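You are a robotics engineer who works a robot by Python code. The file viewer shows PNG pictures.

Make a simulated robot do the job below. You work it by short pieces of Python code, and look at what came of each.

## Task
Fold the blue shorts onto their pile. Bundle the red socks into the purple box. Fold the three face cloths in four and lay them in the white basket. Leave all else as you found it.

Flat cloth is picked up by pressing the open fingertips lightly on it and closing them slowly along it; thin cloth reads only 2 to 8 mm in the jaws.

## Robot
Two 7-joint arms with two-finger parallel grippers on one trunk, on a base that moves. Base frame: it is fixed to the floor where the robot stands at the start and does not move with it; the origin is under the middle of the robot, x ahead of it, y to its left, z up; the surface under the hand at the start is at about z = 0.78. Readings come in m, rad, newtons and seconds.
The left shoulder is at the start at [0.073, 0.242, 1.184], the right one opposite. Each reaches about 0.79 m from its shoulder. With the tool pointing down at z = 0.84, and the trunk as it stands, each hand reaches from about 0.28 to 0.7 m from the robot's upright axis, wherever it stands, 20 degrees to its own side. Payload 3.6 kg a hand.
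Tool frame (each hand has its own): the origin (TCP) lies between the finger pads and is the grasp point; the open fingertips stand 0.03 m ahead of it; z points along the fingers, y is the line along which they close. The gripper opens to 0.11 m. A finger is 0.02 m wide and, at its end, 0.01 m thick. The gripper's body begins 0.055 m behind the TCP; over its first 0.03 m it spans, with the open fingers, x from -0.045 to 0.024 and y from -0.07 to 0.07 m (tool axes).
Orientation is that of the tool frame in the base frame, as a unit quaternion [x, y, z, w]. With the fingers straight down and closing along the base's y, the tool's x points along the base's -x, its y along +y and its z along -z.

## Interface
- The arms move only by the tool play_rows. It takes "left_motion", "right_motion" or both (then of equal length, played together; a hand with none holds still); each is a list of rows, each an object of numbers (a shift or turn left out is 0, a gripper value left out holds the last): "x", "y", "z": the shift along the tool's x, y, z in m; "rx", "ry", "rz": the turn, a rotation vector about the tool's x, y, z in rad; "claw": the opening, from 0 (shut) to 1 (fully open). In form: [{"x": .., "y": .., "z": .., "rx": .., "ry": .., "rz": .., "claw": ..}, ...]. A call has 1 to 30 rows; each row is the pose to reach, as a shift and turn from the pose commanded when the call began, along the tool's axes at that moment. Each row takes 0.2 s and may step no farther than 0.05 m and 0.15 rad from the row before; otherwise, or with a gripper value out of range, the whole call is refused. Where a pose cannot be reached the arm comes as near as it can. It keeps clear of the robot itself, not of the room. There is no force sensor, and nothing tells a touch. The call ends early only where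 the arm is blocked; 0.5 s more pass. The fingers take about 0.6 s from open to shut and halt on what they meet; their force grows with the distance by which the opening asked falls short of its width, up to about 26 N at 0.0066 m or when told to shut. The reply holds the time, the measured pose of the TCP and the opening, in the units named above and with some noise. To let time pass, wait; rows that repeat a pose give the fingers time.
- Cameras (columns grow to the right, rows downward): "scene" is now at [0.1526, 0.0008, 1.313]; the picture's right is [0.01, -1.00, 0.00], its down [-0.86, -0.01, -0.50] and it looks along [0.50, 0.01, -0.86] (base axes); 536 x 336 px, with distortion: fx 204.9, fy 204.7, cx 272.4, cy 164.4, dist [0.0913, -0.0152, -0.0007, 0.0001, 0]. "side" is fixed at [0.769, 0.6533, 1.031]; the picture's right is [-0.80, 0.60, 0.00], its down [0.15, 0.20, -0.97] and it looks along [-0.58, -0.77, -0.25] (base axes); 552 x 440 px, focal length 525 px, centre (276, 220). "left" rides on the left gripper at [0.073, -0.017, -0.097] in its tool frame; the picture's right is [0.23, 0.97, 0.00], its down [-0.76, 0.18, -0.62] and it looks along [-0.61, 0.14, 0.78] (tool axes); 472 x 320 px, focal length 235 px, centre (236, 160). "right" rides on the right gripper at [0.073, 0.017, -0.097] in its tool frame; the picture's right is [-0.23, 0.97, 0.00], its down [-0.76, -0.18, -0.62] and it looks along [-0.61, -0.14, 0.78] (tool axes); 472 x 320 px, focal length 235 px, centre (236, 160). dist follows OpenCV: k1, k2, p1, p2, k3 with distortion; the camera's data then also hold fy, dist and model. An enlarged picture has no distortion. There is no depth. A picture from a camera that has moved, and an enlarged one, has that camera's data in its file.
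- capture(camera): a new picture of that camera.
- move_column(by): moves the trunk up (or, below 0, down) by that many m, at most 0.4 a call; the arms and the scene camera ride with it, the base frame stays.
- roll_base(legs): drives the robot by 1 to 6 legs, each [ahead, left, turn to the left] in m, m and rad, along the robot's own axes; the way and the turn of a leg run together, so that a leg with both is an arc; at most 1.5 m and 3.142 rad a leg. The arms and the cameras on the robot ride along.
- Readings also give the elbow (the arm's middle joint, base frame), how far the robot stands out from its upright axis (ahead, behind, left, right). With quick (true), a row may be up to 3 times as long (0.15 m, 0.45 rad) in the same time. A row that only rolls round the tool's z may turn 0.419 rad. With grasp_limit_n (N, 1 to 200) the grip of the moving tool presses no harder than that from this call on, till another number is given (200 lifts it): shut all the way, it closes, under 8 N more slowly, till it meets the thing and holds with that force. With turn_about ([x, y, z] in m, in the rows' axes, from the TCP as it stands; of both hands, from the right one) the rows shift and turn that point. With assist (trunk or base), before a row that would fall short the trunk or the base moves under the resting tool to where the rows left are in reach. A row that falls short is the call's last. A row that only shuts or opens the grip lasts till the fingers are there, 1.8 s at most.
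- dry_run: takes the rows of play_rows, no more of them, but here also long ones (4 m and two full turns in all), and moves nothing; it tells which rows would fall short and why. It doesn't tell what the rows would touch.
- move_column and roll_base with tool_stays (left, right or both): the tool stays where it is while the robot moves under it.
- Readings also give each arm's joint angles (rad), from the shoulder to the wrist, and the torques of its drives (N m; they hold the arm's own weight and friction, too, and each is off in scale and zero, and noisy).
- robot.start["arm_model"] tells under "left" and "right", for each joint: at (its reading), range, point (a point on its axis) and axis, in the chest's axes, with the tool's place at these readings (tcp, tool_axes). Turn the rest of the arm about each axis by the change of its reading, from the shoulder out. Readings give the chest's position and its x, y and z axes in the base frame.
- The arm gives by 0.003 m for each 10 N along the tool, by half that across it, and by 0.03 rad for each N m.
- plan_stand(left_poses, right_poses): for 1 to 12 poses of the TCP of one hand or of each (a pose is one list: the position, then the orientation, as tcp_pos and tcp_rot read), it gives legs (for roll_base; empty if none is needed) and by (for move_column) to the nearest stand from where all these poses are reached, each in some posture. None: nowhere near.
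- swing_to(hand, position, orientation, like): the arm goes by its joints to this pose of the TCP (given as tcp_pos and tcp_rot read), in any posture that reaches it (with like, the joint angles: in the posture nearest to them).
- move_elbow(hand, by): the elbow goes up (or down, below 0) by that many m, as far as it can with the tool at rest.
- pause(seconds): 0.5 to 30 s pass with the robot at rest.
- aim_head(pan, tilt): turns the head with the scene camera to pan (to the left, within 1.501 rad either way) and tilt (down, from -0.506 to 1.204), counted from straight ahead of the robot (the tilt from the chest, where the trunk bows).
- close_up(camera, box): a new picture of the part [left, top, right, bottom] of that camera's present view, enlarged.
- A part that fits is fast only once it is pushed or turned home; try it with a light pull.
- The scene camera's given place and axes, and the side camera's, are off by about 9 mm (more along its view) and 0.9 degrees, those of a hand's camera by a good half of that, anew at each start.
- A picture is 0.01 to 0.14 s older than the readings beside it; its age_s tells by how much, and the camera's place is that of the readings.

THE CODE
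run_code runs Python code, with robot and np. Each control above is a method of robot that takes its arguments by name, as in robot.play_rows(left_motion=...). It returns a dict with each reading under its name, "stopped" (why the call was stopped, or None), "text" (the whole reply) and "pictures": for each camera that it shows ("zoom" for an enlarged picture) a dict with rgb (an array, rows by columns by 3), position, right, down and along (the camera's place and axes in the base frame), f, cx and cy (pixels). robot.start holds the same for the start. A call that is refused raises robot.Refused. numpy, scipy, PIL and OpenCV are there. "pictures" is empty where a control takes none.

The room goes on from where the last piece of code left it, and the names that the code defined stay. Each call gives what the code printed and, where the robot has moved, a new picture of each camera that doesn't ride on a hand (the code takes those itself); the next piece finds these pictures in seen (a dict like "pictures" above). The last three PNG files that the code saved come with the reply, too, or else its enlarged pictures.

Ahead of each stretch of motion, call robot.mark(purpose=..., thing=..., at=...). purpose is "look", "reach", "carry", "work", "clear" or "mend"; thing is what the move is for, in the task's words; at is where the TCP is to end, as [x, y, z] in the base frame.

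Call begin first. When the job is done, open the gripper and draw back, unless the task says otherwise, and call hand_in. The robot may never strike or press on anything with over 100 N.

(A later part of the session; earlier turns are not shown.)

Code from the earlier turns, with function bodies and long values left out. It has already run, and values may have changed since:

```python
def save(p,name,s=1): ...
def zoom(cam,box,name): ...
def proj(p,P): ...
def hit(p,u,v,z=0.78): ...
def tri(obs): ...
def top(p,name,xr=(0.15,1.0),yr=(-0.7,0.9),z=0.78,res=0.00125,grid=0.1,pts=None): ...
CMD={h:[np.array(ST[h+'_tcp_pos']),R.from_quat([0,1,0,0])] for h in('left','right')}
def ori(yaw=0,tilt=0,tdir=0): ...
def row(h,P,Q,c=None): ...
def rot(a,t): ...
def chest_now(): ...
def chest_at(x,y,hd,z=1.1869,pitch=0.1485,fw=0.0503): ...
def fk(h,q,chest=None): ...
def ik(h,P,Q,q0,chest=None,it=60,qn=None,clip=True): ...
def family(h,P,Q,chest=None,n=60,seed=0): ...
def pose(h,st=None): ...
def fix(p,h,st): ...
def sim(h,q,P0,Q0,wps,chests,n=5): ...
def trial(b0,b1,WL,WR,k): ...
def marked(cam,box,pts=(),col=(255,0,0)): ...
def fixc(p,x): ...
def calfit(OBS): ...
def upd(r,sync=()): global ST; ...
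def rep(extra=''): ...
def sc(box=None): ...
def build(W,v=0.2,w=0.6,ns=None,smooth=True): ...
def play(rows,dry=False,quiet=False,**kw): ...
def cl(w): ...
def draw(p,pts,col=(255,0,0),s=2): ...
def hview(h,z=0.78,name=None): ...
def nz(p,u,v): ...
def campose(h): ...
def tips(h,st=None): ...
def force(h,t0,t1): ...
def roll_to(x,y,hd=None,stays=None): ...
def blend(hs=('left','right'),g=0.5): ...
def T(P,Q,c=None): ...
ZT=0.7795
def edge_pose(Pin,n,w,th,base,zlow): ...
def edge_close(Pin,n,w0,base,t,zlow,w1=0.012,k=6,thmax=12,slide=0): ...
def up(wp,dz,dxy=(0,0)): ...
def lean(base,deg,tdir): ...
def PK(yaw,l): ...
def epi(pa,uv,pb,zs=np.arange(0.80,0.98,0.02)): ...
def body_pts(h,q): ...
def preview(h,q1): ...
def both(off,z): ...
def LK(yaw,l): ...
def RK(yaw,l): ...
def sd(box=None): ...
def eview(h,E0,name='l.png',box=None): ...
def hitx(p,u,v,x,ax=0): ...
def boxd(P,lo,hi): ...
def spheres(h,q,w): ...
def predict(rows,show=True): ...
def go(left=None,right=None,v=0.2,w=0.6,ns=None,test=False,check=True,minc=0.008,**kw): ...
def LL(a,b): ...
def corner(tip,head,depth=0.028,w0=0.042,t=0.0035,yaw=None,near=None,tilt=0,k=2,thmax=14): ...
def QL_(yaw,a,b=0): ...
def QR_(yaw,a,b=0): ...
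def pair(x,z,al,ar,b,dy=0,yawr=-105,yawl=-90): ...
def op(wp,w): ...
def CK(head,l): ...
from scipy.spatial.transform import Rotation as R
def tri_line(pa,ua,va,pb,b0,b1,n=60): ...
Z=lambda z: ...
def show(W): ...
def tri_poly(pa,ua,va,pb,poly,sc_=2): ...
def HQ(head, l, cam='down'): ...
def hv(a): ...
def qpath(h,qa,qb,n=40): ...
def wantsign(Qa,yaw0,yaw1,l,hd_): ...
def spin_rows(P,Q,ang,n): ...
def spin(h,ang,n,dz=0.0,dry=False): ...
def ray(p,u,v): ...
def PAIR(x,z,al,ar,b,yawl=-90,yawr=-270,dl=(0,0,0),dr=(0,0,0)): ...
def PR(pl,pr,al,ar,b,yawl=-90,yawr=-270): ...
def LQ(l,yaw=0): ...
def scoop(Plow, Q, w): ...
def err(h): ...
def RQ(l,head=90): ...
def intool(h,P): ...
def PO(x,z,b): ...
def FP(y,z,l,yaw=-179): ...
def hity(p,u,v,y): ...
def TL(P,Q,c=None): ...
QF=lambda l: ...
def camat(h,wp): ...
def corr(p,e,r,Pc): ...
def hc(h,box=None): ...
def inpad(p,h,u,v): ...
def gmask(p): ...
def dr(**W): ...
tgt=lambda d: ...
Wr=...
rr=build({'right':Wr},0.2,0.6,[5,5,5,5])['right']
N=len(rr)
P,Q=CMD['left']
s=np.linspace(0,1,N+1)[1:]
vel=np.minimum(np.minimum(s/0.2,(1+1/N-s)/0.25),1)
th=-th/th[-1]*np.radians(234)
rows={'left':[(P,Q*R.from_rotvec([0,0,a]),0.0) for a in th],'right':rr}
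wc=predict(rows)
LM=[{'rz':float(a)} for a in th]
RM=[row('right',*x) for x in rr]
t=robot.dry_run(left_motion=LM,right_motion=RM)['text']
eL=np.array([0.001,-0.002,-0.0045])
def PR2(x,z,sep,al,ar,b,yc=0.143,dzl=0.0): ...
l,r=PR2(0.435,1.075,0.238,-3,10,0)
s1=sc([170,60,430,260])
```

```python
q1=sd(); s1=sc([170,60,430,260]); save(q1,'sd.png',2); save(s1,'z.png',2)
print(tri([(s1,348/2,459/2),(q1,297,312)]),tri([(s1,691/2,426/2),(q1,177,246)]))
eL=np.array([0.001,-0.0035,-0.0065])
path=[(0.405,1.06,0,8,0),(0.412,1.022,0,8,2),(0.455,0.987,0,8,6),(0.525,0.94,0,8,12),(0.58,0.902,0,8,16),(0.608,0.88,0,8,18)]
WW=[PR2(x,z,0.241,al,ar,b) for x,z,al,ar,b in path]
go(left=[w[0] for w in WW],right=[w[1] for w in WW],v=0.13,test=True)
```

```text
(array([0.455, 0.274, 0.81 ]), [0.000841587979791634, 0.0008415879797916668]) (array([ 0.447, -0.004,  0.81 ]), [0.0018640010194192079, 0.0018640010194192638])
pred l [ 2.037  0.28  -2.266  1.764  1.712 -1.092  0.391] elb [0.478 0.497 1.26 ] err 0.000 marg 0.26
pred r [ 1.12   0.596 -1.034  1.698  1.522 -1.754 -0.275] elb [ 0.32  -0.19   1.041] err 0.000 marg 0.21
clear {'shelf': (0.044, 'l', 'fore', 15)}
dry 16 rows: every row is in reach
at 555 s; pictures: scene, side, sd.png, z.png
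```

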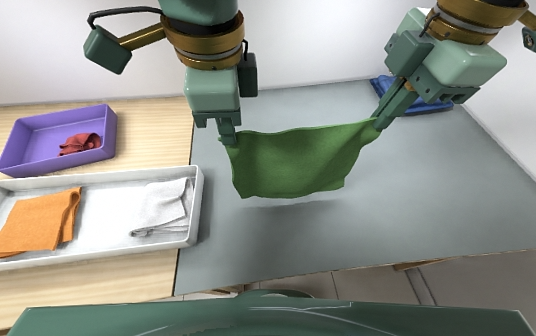

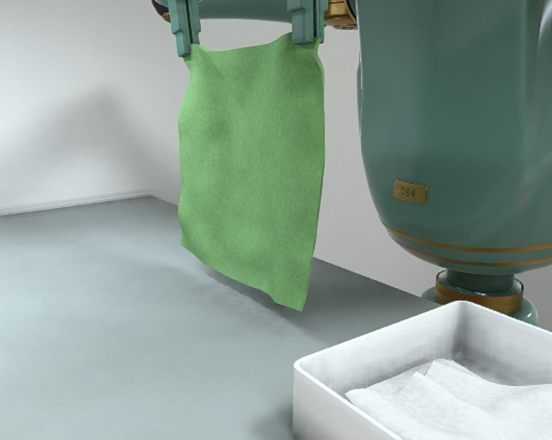

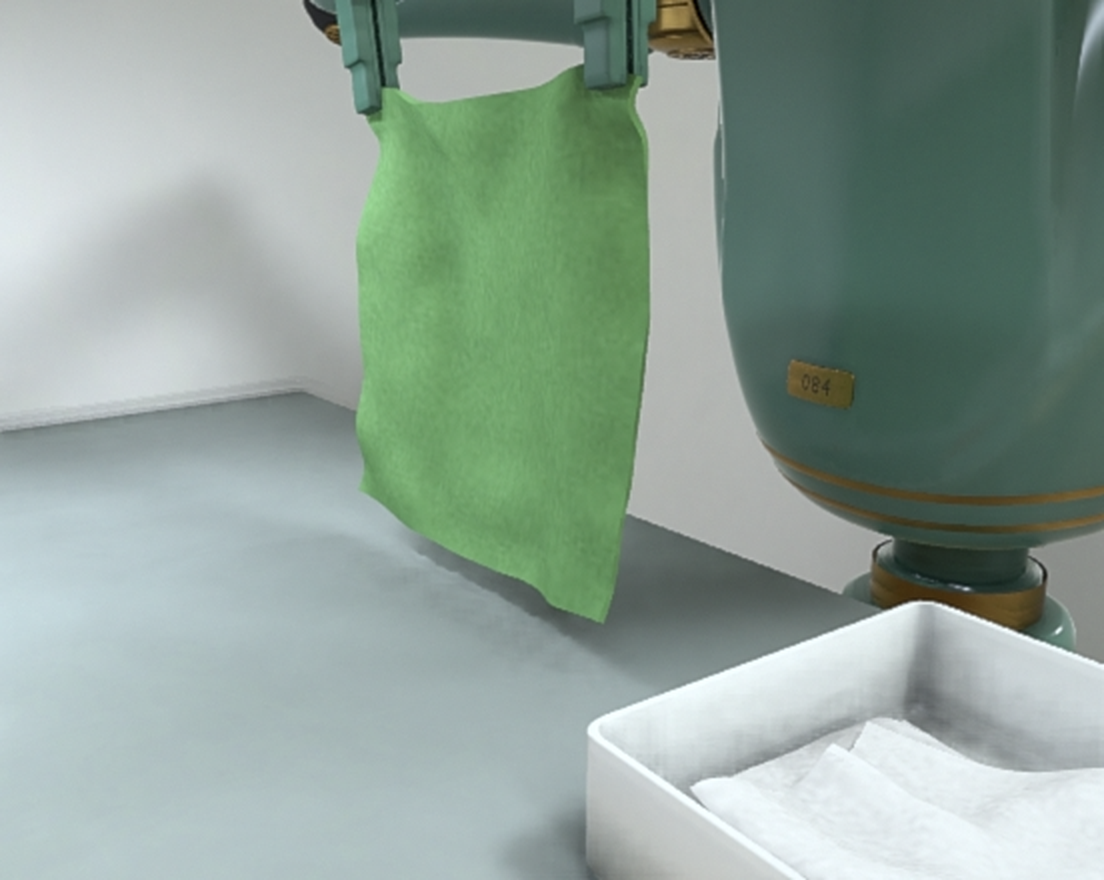

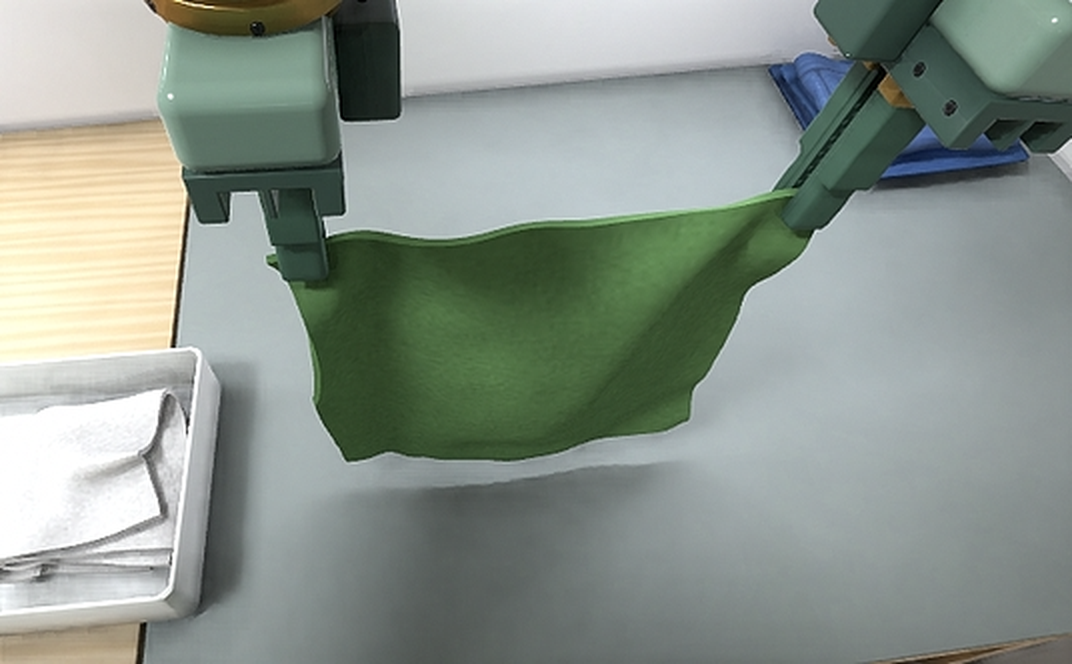

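```python
path=[(0.402,1.054,0,8,0),(0.425,1.028,0,8,2),(0.47,0.99,0,8,7),(0.535,0.942,0,8,13),(0.585,0.905,0,8,17),(0.612,0.884,0,8,19)]
WW=[PR2(x,z,0.241,al,ar,b) for x,z,al,ar,b in path]
robot.mark(purpose='work',thing='green face cloth',at=[0.60,0.26,0.91])
go(left=[w[0] for w in WW],right=[w[1] for w in WW],v=[0.07,0.09,0.12,0.13,0.12,0.09],minc=0.02)
s1=sc([190,90,420,260]); save(s1,'z.png',2)
top(s1,'t.png',xr=(0.34,0.68),yr=(-0.06,0.34),z=0.783,res=0.0005,grid=0.02)
```

```text
clear {'shelf': (0.044, 'l', 'fore', 16)}
dry 17 rows: every row is in reach
l tcp [0.6041, 0.266, 0.9132] err mm [ 2.9 -1.  -5.7] rot [0.003 0.005 0.002] w 0.0028 elb [0.48  0.505 1.244]
   q [ 1.99  0.31 -2.2   1.75  1.68 -1.16  0.4 ] tq [18.6, 0.75, 7.15, -1.05, -0.37, -0.18, -0.21]
r tcp [0.6003, 0.0186, 0.9111] err mm [-2.   0.3 -1. ] rot [ 0.001 -0.002  0.001] w 0.0026 elb [ 0.321 -0.191  1.035]
   q [ 1.11  0.59 -1.02  1.71  1.5  -1.75 -0.27] tq [15.46, 2.01, 6.63, 3.26, -0.19, 0.14, -0.12]
t 559.4 base [0.0693, 0.2426, -0.136] chest [0.1244, 0.2366, 1.1849] stopped None
at 560 s; pictures: scene, side, z.png, t.png
```

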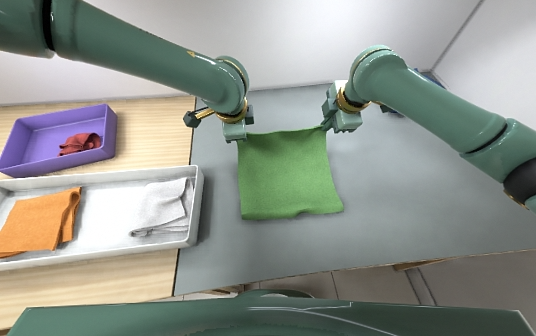

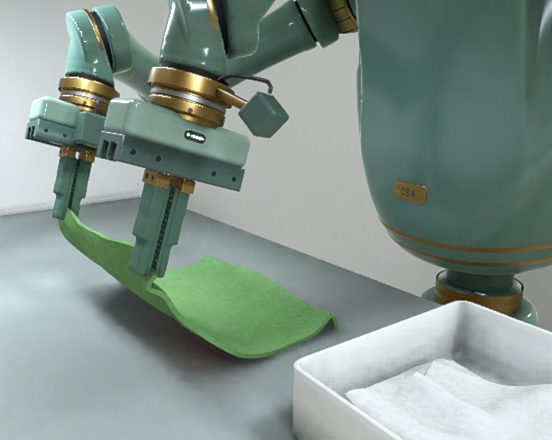

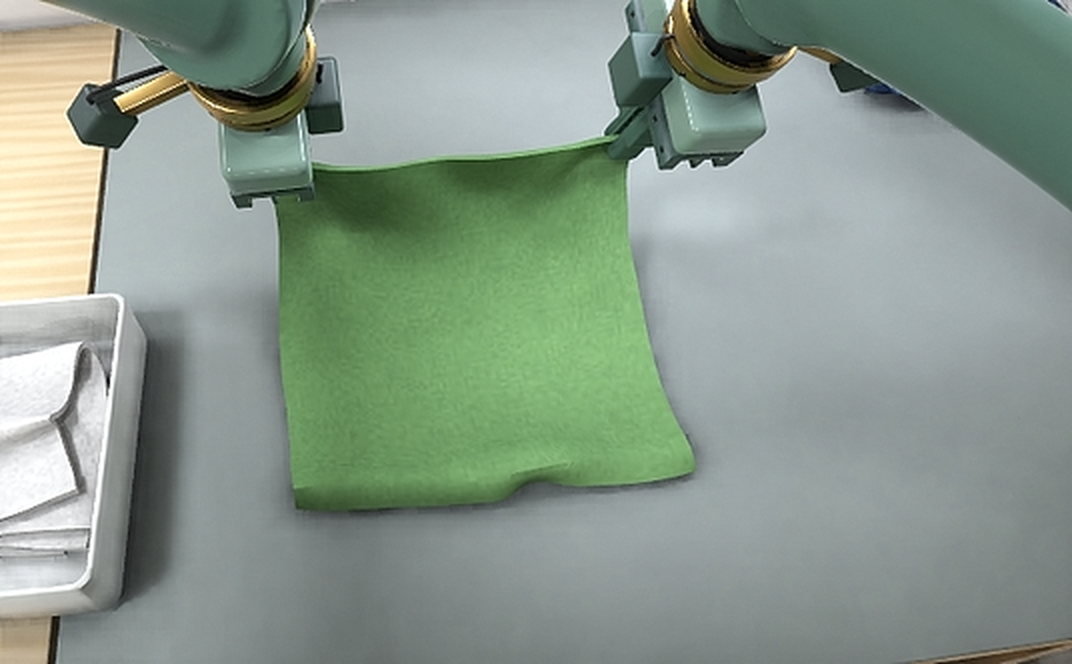

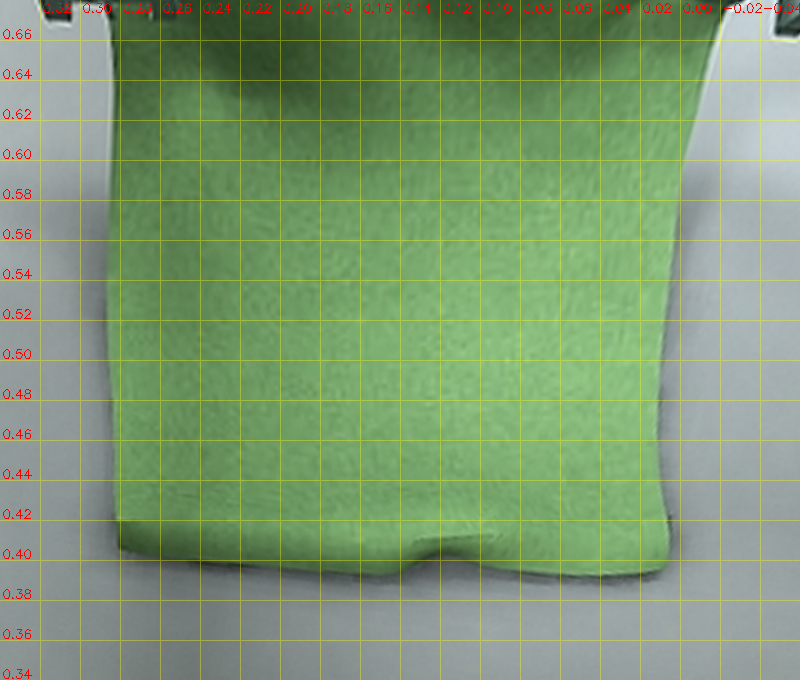

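```python
eL=np.array([0.004,-0.0015,-0.005])
path=[(0.635,0.882,0,8,23),(0.657,0.88,0,8,27)]
WW=[PR2(x,z,0.241,al,ar,b) for x,z,al,ar,b in path]
go(left=[w[0] for w in WW],right=[w[1] for w in WW],v=0.06,minc=0.02)
s1=sc([190,90,420,260]); save(s1,'z.png',2)
q1=sd([150,230,370,380]); save(q1,'sd.png',1.5)
top(s1,'t.png',xr=(0.34,0.68),yr=(-0.06,0.34),z=0.783,res=0.0005,grid=0.02)
```

```text
clear {'shelf': (0.044, 'l', 'fore', 3)}
dry 4 rows: every row is in reach
l tcp [0.6409, 0.2623, 0.9039] err mm [ 1.5 -2.7 -7.8] rot [ 0.005 -0.003  0.003] w 0.0028 elb [0.485 0.503 1.224]
   q [ 1.91  0.3  -2.17  1.68  1.48 -1.19  0.47] tq [17.96, 0.92, 7.35, -1.32, -0.55, -0.3, -0.19]
r tcp [0.6416, 0.0178, 0.9055] err mm [-1.9 -0.5 -1. ] rot [0.001 0.    0.003] w 0.0026 elb [ 0.323 -0.178  1.027]
   q [ 1.09  0.54 -0.99  1.61  1.31 -1.58 -0.42] tq [17.44, 1.87, 6.35, 4.19, -0.26, 0.21, -0.11]
t 560.8 base [0.0693, 0.2426, -0.136] chest [0.1246, 0.2364, 1.1846] stopped None
at 561 s; pictures: scene, side, z.png, sd.png, t.png
```

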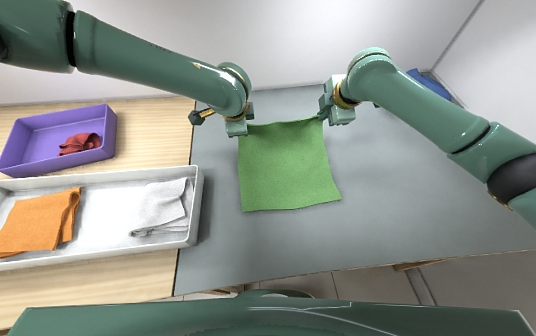

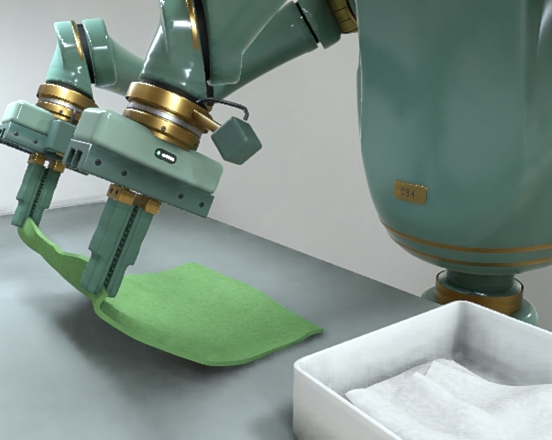

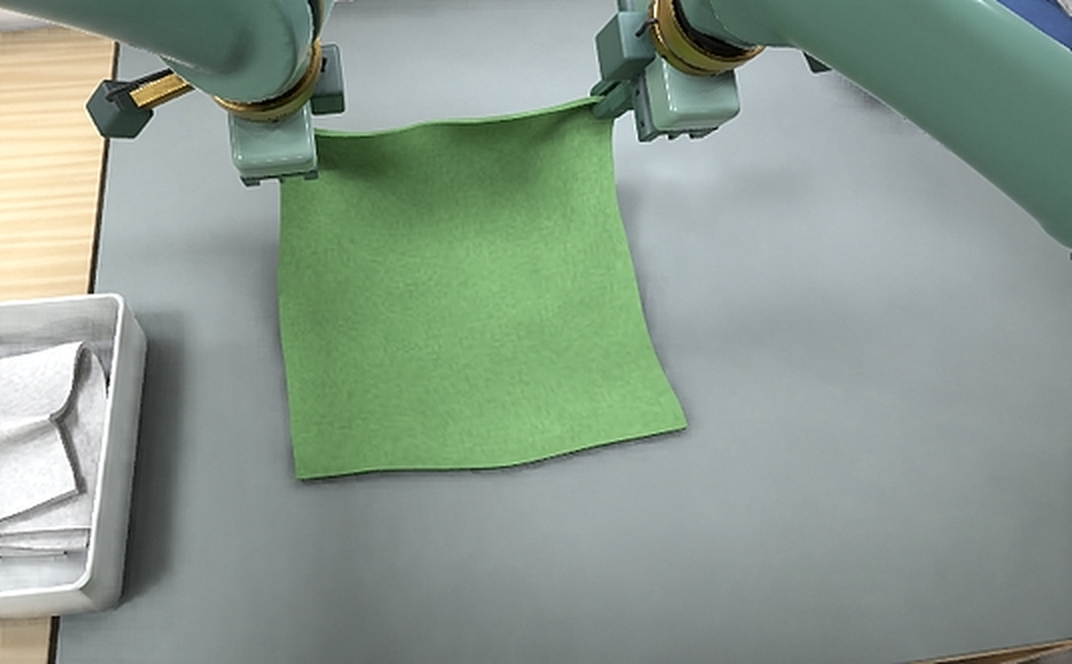

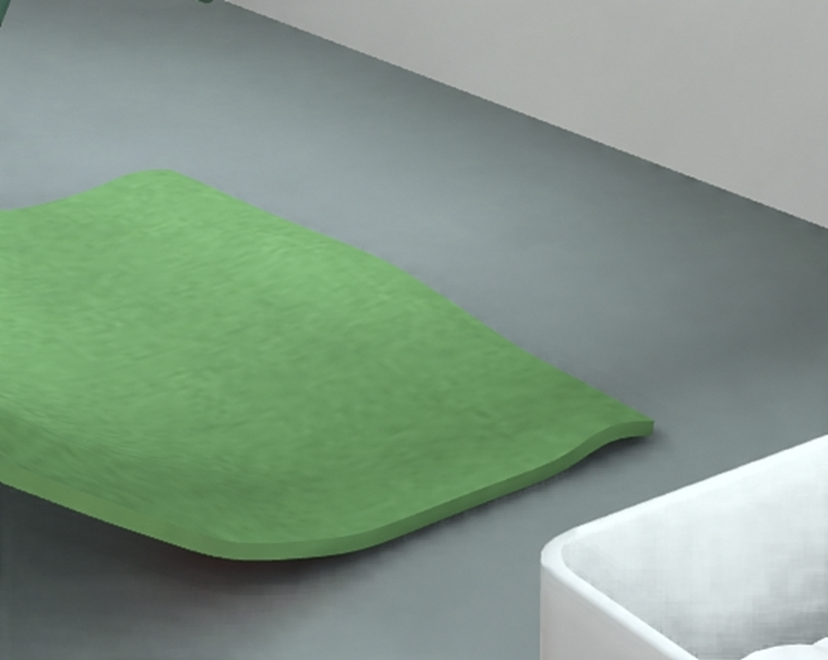

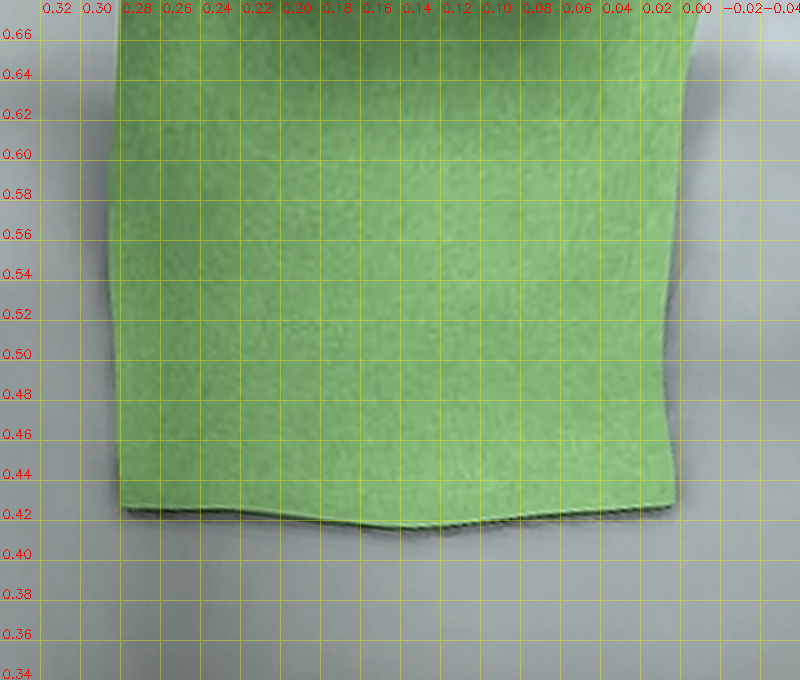

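```python
eL=np.array([0.002,-0.002,-0.006])
def PR3(x,z,b,dxl=0.0,al=0,ar=8):
    return PR(np.array([x+dxl,0.2615,z])-eL,[x+0.001,0.0195,z+0.001],al,ar,b)
path=[(0.61,0.886,24,0),(0.56,0.892,22,-0.002),(0.51,0.877,23,-0.004),(0.472,0.845,25,-0.006),(0.451,0.815,27,-0.007)]
WW=[PR3(x,z,b,dx) for x,z,b,dx in path]
robot.mark(purpose='work',thing='green face cloth',at=[0.43,0.26,0.83])
go(left=[w[0] for w in WW],right=[w[1] for w in WW],v=[0.12,0.13,0.13,0.12,0.09],minc=0.015)
s1=sc([190,90,420,260]); save(s1,'z.png',2)
l1=hc('left'); save(l1,'l.png',2); r1=hc('right'); save(r1,'r.png',2)
```

```text
clear {}
dry 13 rows: every row is in reach
l tcp [0.4292, 0.2611, 0.8421] err mm [ 0.8 -2.4 -5.6] rot [ 0.001 -0.001  0.002] w 0.0028 elb [0.489 0.436 1.19 ]
   q [ 1.82  0.08 -2.33  2.23  1.27 -1.56  1.42] tq [13.73, 0.71, 5.34, 0.86, -0.42, -0.59, -0.19]
r tcp [0.439, 0.0159, 0.84] err mm [ 0.5  0.6 -2.5] rot [ 0.004 -0.002  0.001] w 0.0026 elb [ 0.195 -0.258  1.009]
   q [ 0.66  0.92 -1.08  2.31  0.97 -1.53 -0.05] tq [9.09, 4.51, 5.36, 4.21, -0.18, -0.07, -0.16]
t 564.2 base [0.0693, 0.2426, -0.136] chest [0.124, 0.2366, 1.185] stopped None
at 564 s; pictures: scene, side, z.png, l.png, r.png
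```

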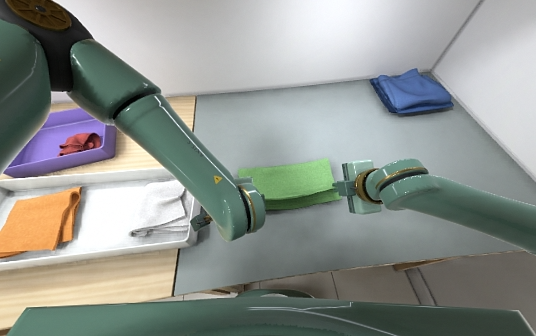

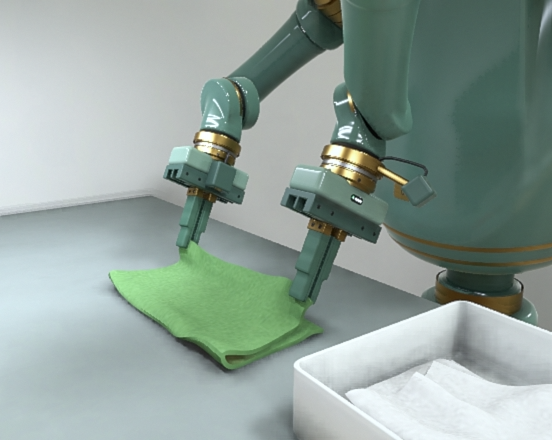

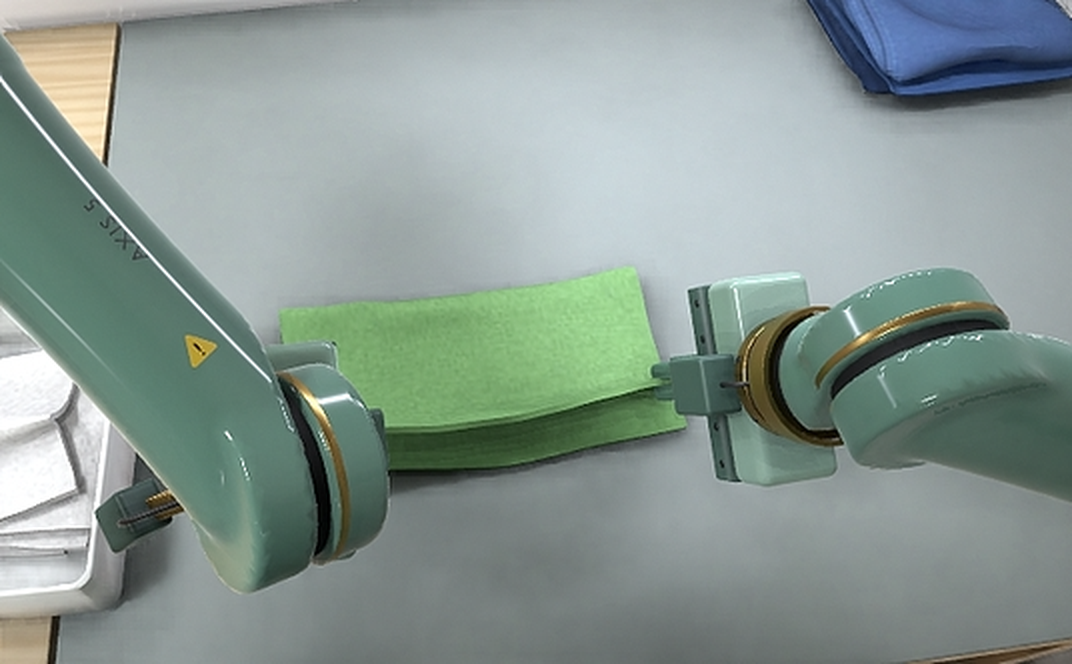

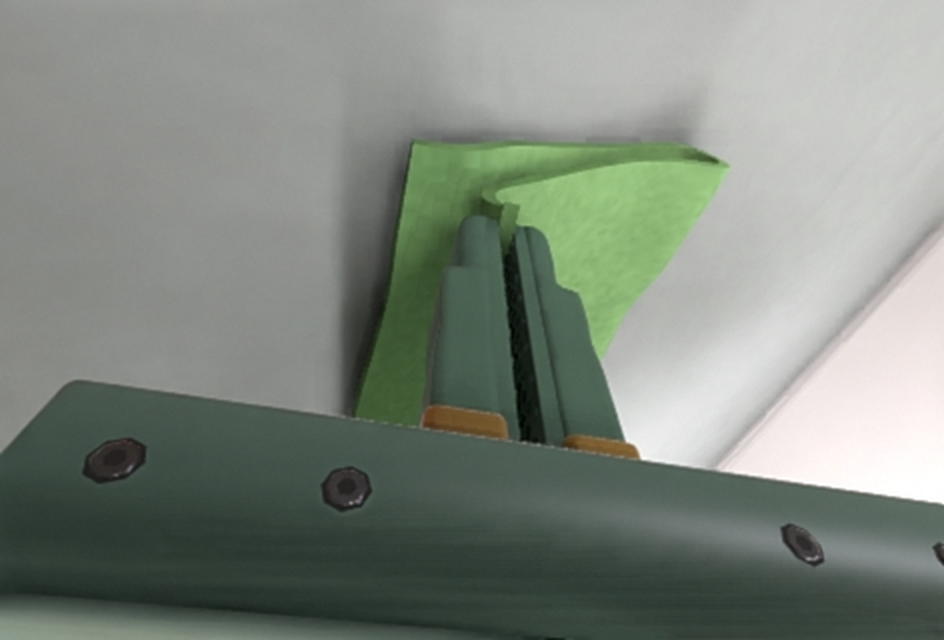

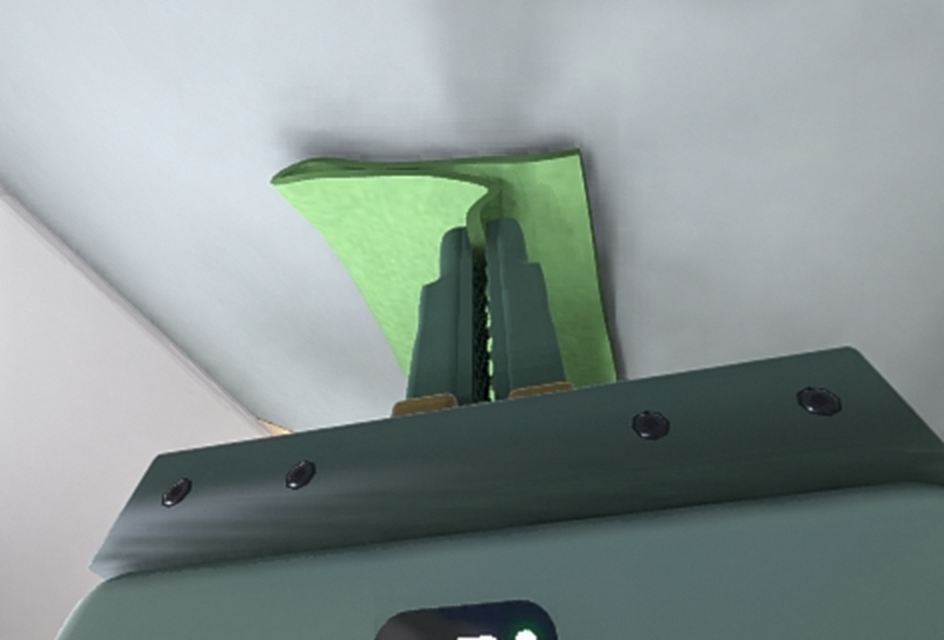

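```python
print('L corner',np.round(hit(l1,412/2,141/2,0.784),4),'fold',np.round(hit(l1,728/2,164/2,0.792),4))
print('R corner',np.round(hit(r1,580/2,150/2,0.784),4),'fold',np.round(hit(r1,272/2,182/2,0.79),4))
print('top hem',[np.round(hit(s1,u/2,v/2,0.792),3) for u,v in [(400,432),(470,428),(550,412)]],'bottom hem',[np.round(hit(s1,u/2,v/2,0.784),3) for u,v in [(400,468),(490,466),(580,450)]])
print('fold',[np.round(hit(s1,u/2,v/2,0.792),3) for u,v in [(283,311),(450,295),(635,267)]])
for h in('left','right'): P,Q=pose(h); print(P+Q.apply([0,0,0.03]))
```

```text
L corner [0.426 0.28  0.784] fold [0.566 0.282 0.792]
R corner [0.429 0.002 0.784] fold [0.575 0.017 0.79 ]
top hem [array([0.446, 0.205, 0.792]), array([0.443, 0.156, 0.792]), array([0.447, 0.098, 0.792])] bottom hem [array([0.424, 0.208, 0.784]), array([0.417, 0.146, 0.784]), array([0.42 , 0.082, 0.784])]
fold [array([0.556, 0.281, 0.792]), array([0.553, 0.153, 0.792]), array([0.559, 0.005, 0.792])]
[0.443 0.261 0.815]
[0.453 0.02  0.814]
at 564 s; pictures: none, as the robot has not moved
```

```python
eL=np.array([0.001,-0.0024,-0.0056])
def PR4(xl,xr,z,b,c,al=0,ar=8):
    l,r=PR(np.array([xl,0.262,z])-eL,[xr,0.019,z+0.002],al,ar,b); return (l[0],l[1],c),(r[0],r[1],c)
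WW=[PR4(0.433,0.441,0.806,28,0.0),PR4(0.430,0.437,0.799,29,0.0)]
go(left=[w[0] for w in WW],right=[w[1] for w in WW],v=0.05,minc=0.015)
s1=sc([190,90,420,260]); save(s1,'z.png',2)
l1=hc('left'); save(l1,'l.png',2); r1=hc('right'); save(r1,'r.png',2)
print('top hem',[np.round(hit(s1,u/2,v/2,0.792),3) for u,v in [(400,432)]])
```

```text
clear {}
dry 3 rows: every row is in reach
l tcp [0.4161, 0.262, 0.8262] err mm [ 1.6 -2.4 -4.6] rot [0. 0. 0.] w 0.0028 elb [0.485 0.43  1.162]
   q [ 1.73  0.07 -2.33  2.22  1.24 -1.67  1.51] tq [13.33, 0.78, 5.89, 1.66, -0.43, -0.56, -0.12]
r tcp [0.4201, 0.015, 0.8257] err mm [-2.5  0.2 -1.3] rot [-0.002  0.002 -0.001] w 0.0026 elb [ 0.176 -0.256  1.003]
   q [ 0.59  0.95 -1.1   2.33  0.83 -1.47 -0.04] tq [8.32, 5.22, 4.82, 5.17, -0.29, 0.03, -0.21]
t 565.2 base [0.0693, 0.2426, -0.136] chest [0.124, 0.2366, 1.1849] stopped None 
top hem [array([0.447, 0.205, 0.792])]
at 565 s; pictures: scene, side, z.png, l.png, r.png
```

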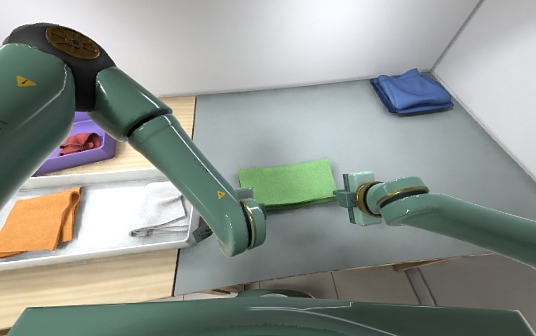

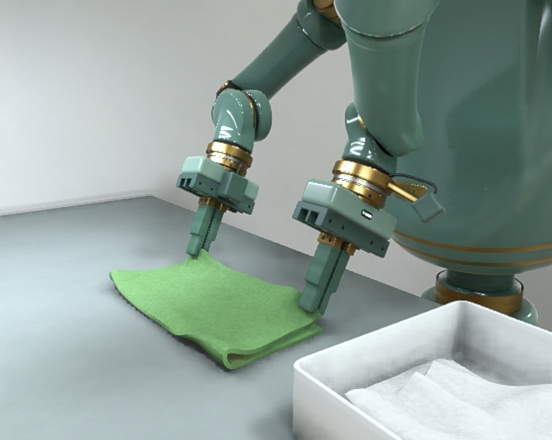

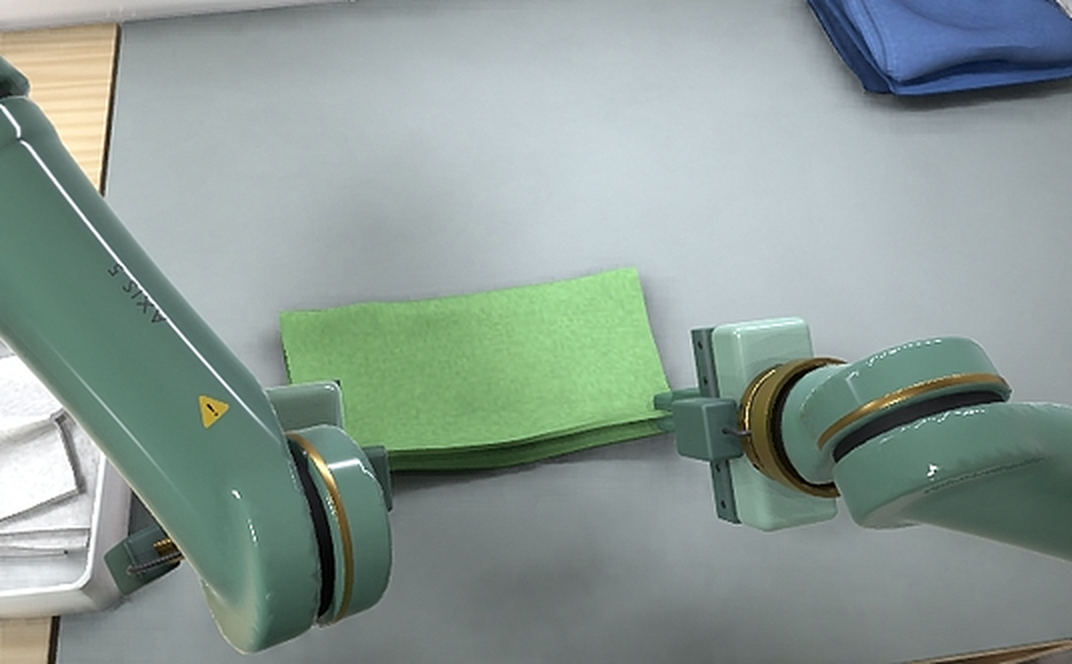

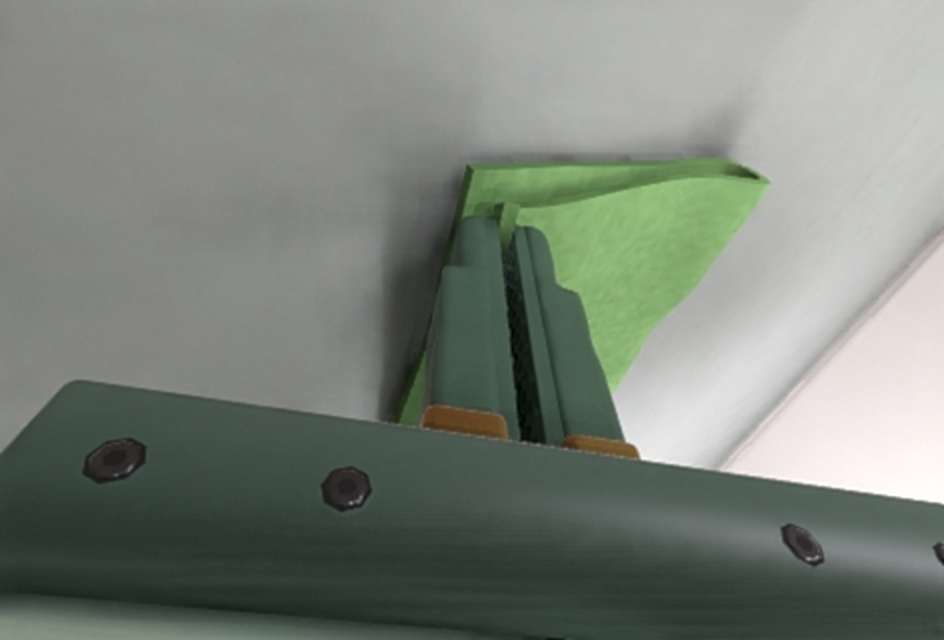

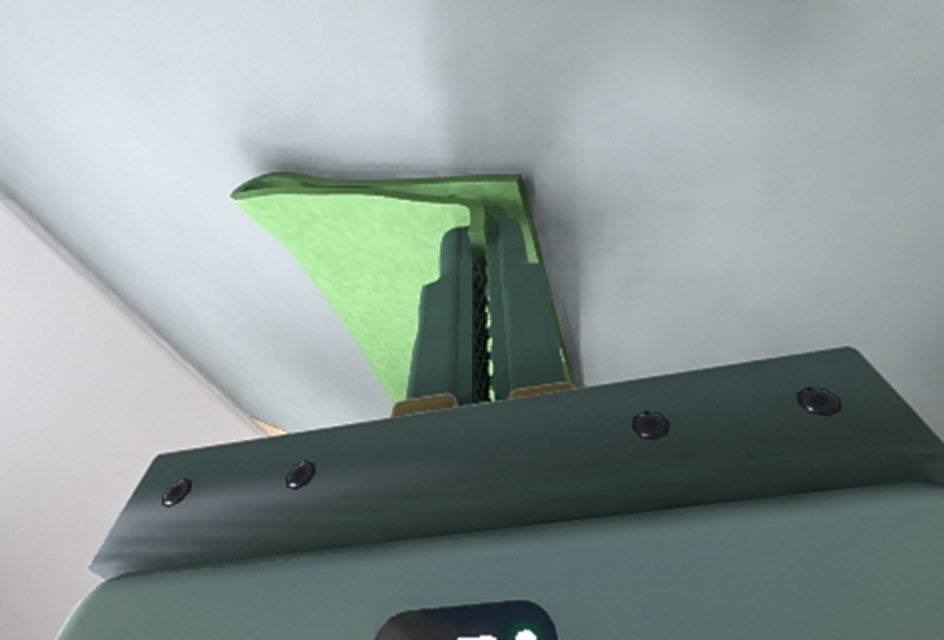

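```python
WW=[PR4(0.427,0.434,0.799,29,0.0),PR4(0.422,0.429,0.802,27,cl(0.02)),PR4(0.405,0.41,0.812,20,cl(0.022))]
Wl=[w[0] for w in WW]; Wr=[w[1] for w in WW]
Wl+=[T([0.405,0.275,0.855],lean(ori(-88),10,0),cl(0.03)),T([0.43,0.33,0.91],lean(ori(-70),5,-45),cl(0.04)),T([0.46,0.40,0.935],lean(ori(-45),8,-90),cl(0.05))]
Wr+=[T([0.41,0.01,0.85],lean(lean(ori(-265),8,90),10,0),cl(0.03)),T([0.45,0.0,0.875],lean(ori(-230),10,70),cl(0.045)),T([0.49,0.0,0.865],lean(ori(-188),9,85),cl(0.055))]
robot.mark(purpose='clear',thing='green face cloth',at=[0.49,0.0,0.895])
go(left=Wl,right=Wr,v=[0.05,0.05,0.08,0.14,0.16,0.16],ns=[1,2,2,2,0,0],w=0.7,minc=0.012)
s1=sc([190,90,420,260]); save(s1,'z.png',2)
r1=hc('right'); save(r1,'r.png',2)
top(s1,'t.png',xr=(0.36,0.64),yr=(-0.06,0.34),z=0.788,res=0.0005,grid=0.02)
```

```text
clear {}
dry 18 rows: every row is in reach
l tcp [0.4592, 0.4032, 0.9589] err mm [-0.8 -1.  -5.8] rot [ 0.001 -0.     0.006] w 0.0504 elb [0.386 0.693 1.241]
   q [ 2.13  0.99 -2.17  2.34  1.94 -1.3   0.99] tq [12.37, -3.31, 6.67, -0.17, -0.19, 0.04, -0.07]
r tcp [0.4902, -0.0036, 0.8938] err mm [ 0.6  1.1 -0.8] rot [ 0.001 -0.005 -0.001] w 0.0546 elb [ 0.276 -0.228  1.036]
   q [ 1.02  0.76 -1.    1.94  1.88 -2.01 -1.48] tq [13.44, 3.63, 6.06, 3.32, 0.02, 0.03, -0.19]
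t 569.6 base [0.0693, 0.2426, -0.136] chest [0.124, 0.2369, 1.1851] stopped None
at 570 s; pictures: scene, side, z.png, r.png, t.png
```

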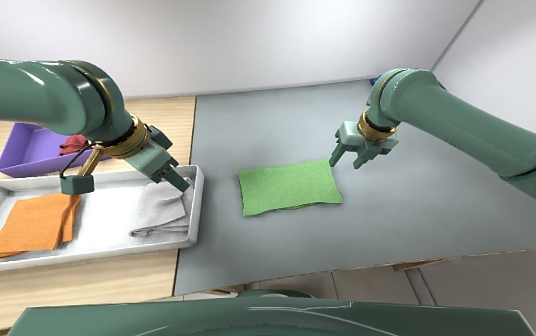

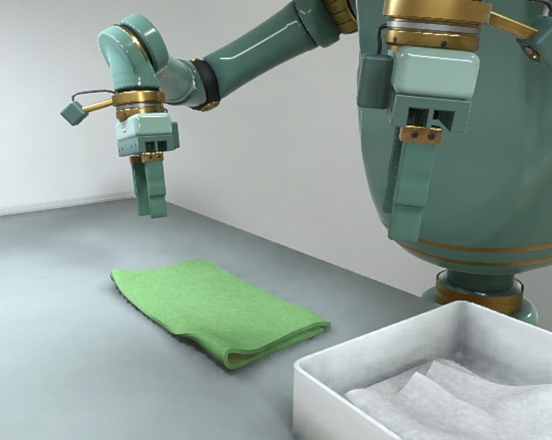

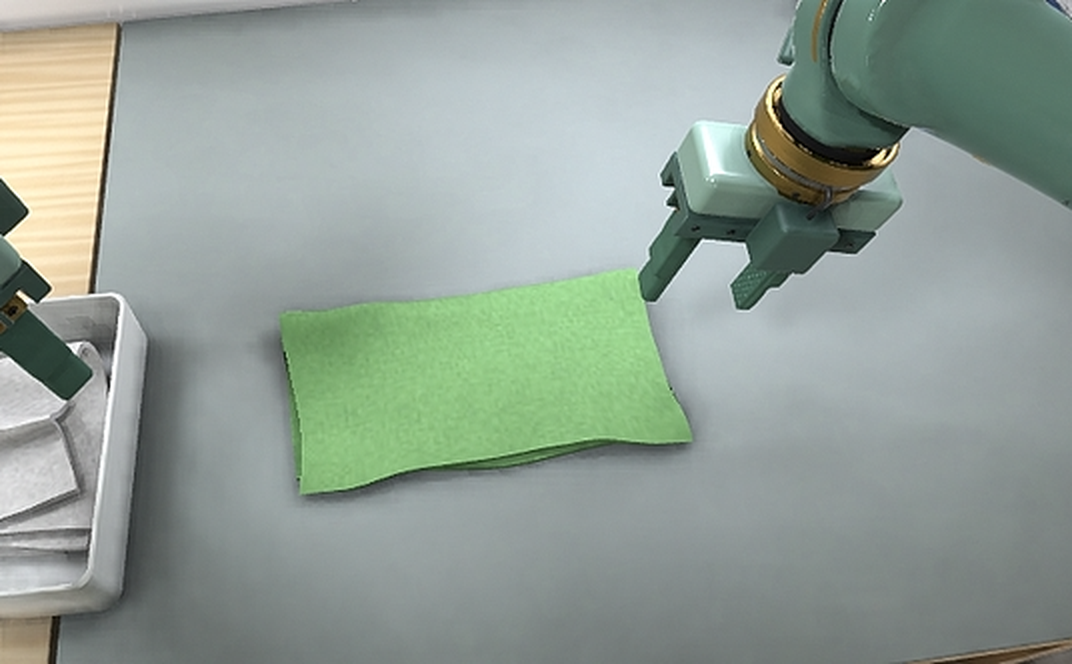

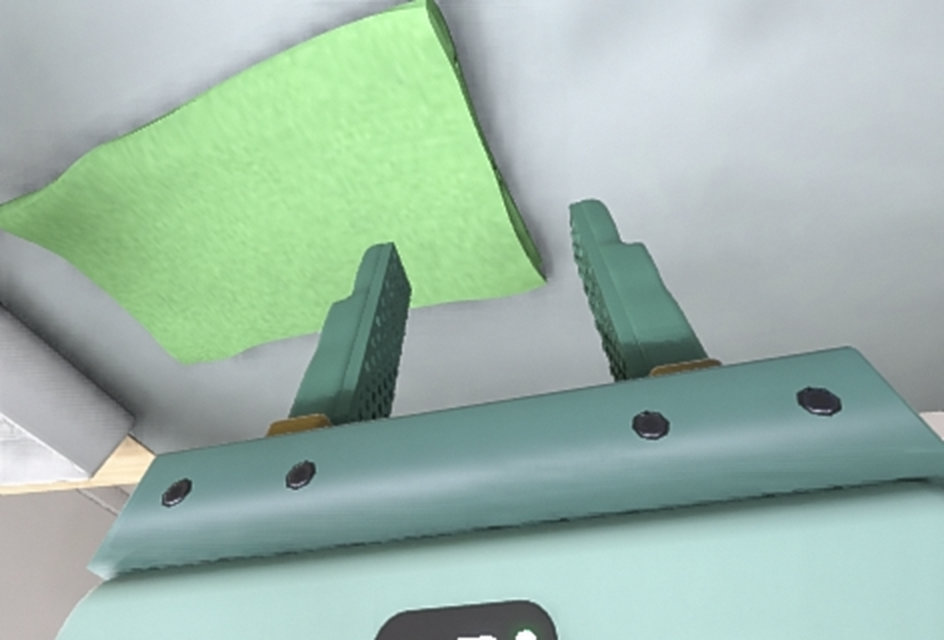

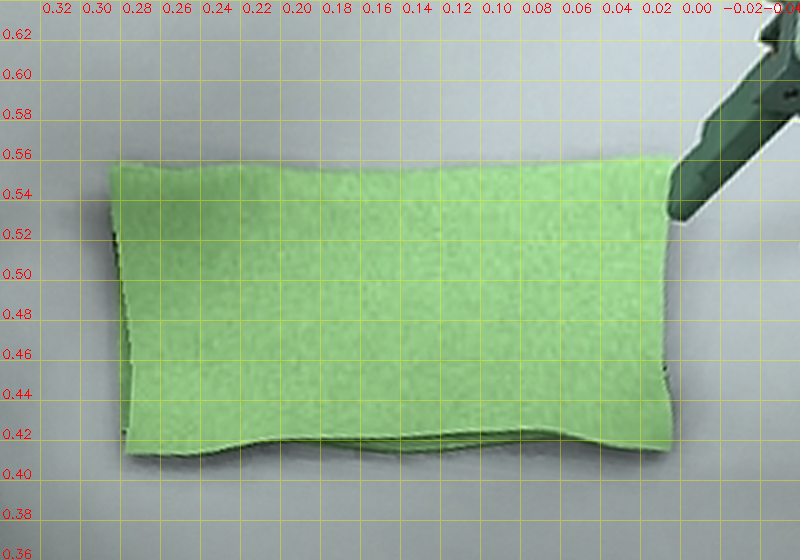

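```python
rz=hc('right',[190,0,300,150]); save(rz,'r.png',2)
top(r1,'t.png',xr=(0.40,0.58),yr=(-0.03,0.09),z=0.787,res=0.00025,grid=0.01)
n=hv(-90)[:2]
Wg=edge_close(np.array([0.487,0.008+0.036]),n,0.052,ori(-180),0.008,ZT-0.0012,w1=0.015,k=4,thmax=18)
show(Wg)
QF=lambda l:lean(ori(-180),l,90)
Wf=[T([0.487,0.045,0.825],QF(17),0.0),T([0.487,0.085,0.866],QF(12)),T([0.487,0.14,0.882],QF(4)),T([0.487,0.195,0.866],QF(-5)),T([0.487,0.232,0.832],QF(-13)),T([0.487,0.245,0.808],QF(-18)),T([0.487,0.29,0.825],QF(-8),cl(0.04))]
go(right=Wg+Wf,v=0.1,test=True)
```

```text
tip [0.487 0.018 0.783] z [-0.    0.14 -0.99] x [1. 0. 0.] w 0.052 f+ [ 0.487 -0.007  0.779] f- [0.487 0.044 0.786]
tip [0.487 0.023 0.783] z [-0.    0.16 -0.99] x [1. 0. 0.] w 0.043 f+ [0.487 0.002 0.779] f- [0.487 0.044 0.786]
tip [0.487 0.028 0.783] z [-0.    0.2  -0.98] x [1. 0. 0.] w 0.034 f+ [0.487 0.011 0.779] f- [0.487 0.044 0.786]
tip [0.487 0.032 0.783] z [-0.    0.26 -0.96] x [1. 0. 0.] w 0.024 f+ [0.487 0.021 0.78 ] f- [0.487 0.044 0.786]
tip [0.487 0.037 0.782] z [-0.    0.31 -0.95] x [1. 0. 0.] w 0.015 f+ [0.487 0.03  0.78 ] f- [0.487 0.044 0.785]
pred r [ 1.235 -0.202 -1.469  1.274  1.782 -2.174 -1.079] elb [0.387 0.049 1.045] err 0.000 marg 0.20
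clear {'hands': (-0.015, 29)}
dry 31 rows: every row is in reach
at 570 s; pictures: scene, side, r.png, t.png
```

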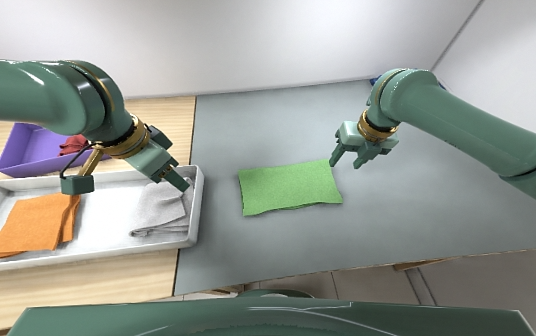

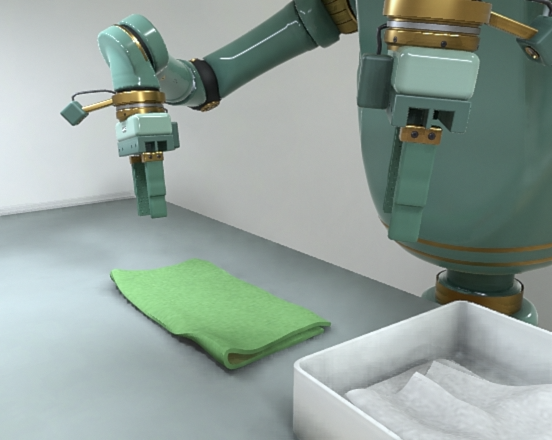

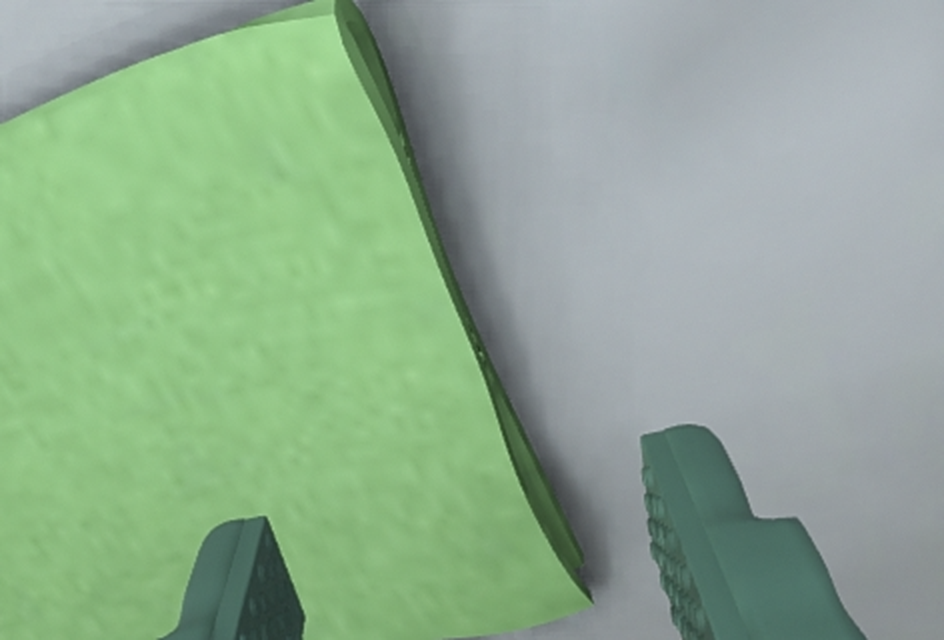

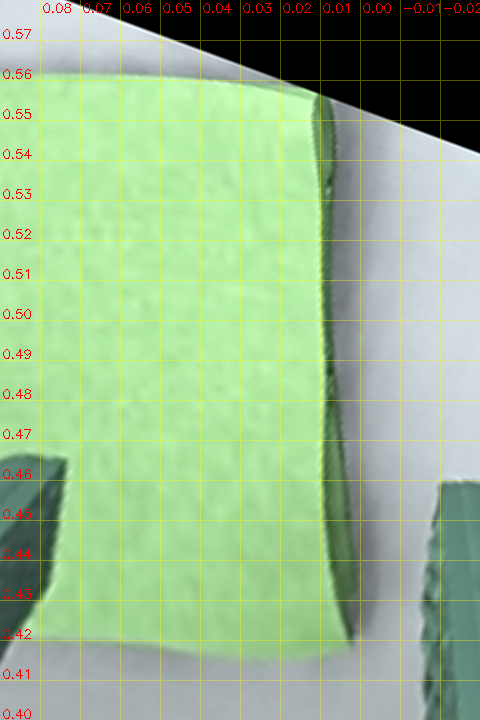

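```python
Wg=edge_close(np.array([0.488,0.009+0.038]),n,0.054,ori(-180),0.008,ZT-0.0008,w1=0.015,k=4,thmax=18)
P,Q,c=Wg[-1]
W=[up(Wg[0],0.025),Wg[0]]+Wg[1:]+[(P+[0,0.004,0.0005],Q,0.0),(P+[0,0.004,0.001],Q,0.0),(P+[0,0.01,0.04],Q,0.0)]
robot.mark(purpose='reach',thing='green face cloth',at=P.tolist())
go(right=W,v=[0.15,0.07,0.1,0.1,0.1,0.1,0.1,0.1,0.1],ns=[2,2,2,2,2,2,1,2,2],minc=0.0)
s1=sc([280,130,380,220]); save(s1,'z.png',2)
r1=hc('right'); save(r1,'r.png',2)
q1=sd([80,190,260,320]); save(q1,'sd.png',1.5)
```

```text
clear {}
dry 18 rows: every row is in reach
l tcp [0.4596, 0.403, 0.9584] err mm [-0.4 -1.2 -6.3] rot [0.003 0.001 0.006] w 0.0504 elb [0.386 0.693 1.241]
   q [ 2.13  0.99 -2.17  2.34  1.94 -1.29  0.99] tq [11.99, -2.21, 7.23, 0.41, -0.12, 0.09, -0.14]
r tcp [0.487, 0.0422, 0.8509] err mm [-1.   1.6 -0.5] rot [ 0.003 -0.002 -0.002] w 0.0126 elb [ 0.267 -0.204  0.996]
   q [ 0.86  0.66 -0.94  1.86  1.76 -1.84 -1.75] tq [13.51, 2.32, 5.1, 4.31, 0.35, 0.07, -0.15]
t 573.6 base [0.0693, 0.2427, -0.136] chest [0.1241, 0.2369, 1.1854] stopped None
at 574 s; pictures: scene, side, z.png, r.png, sd.png
```

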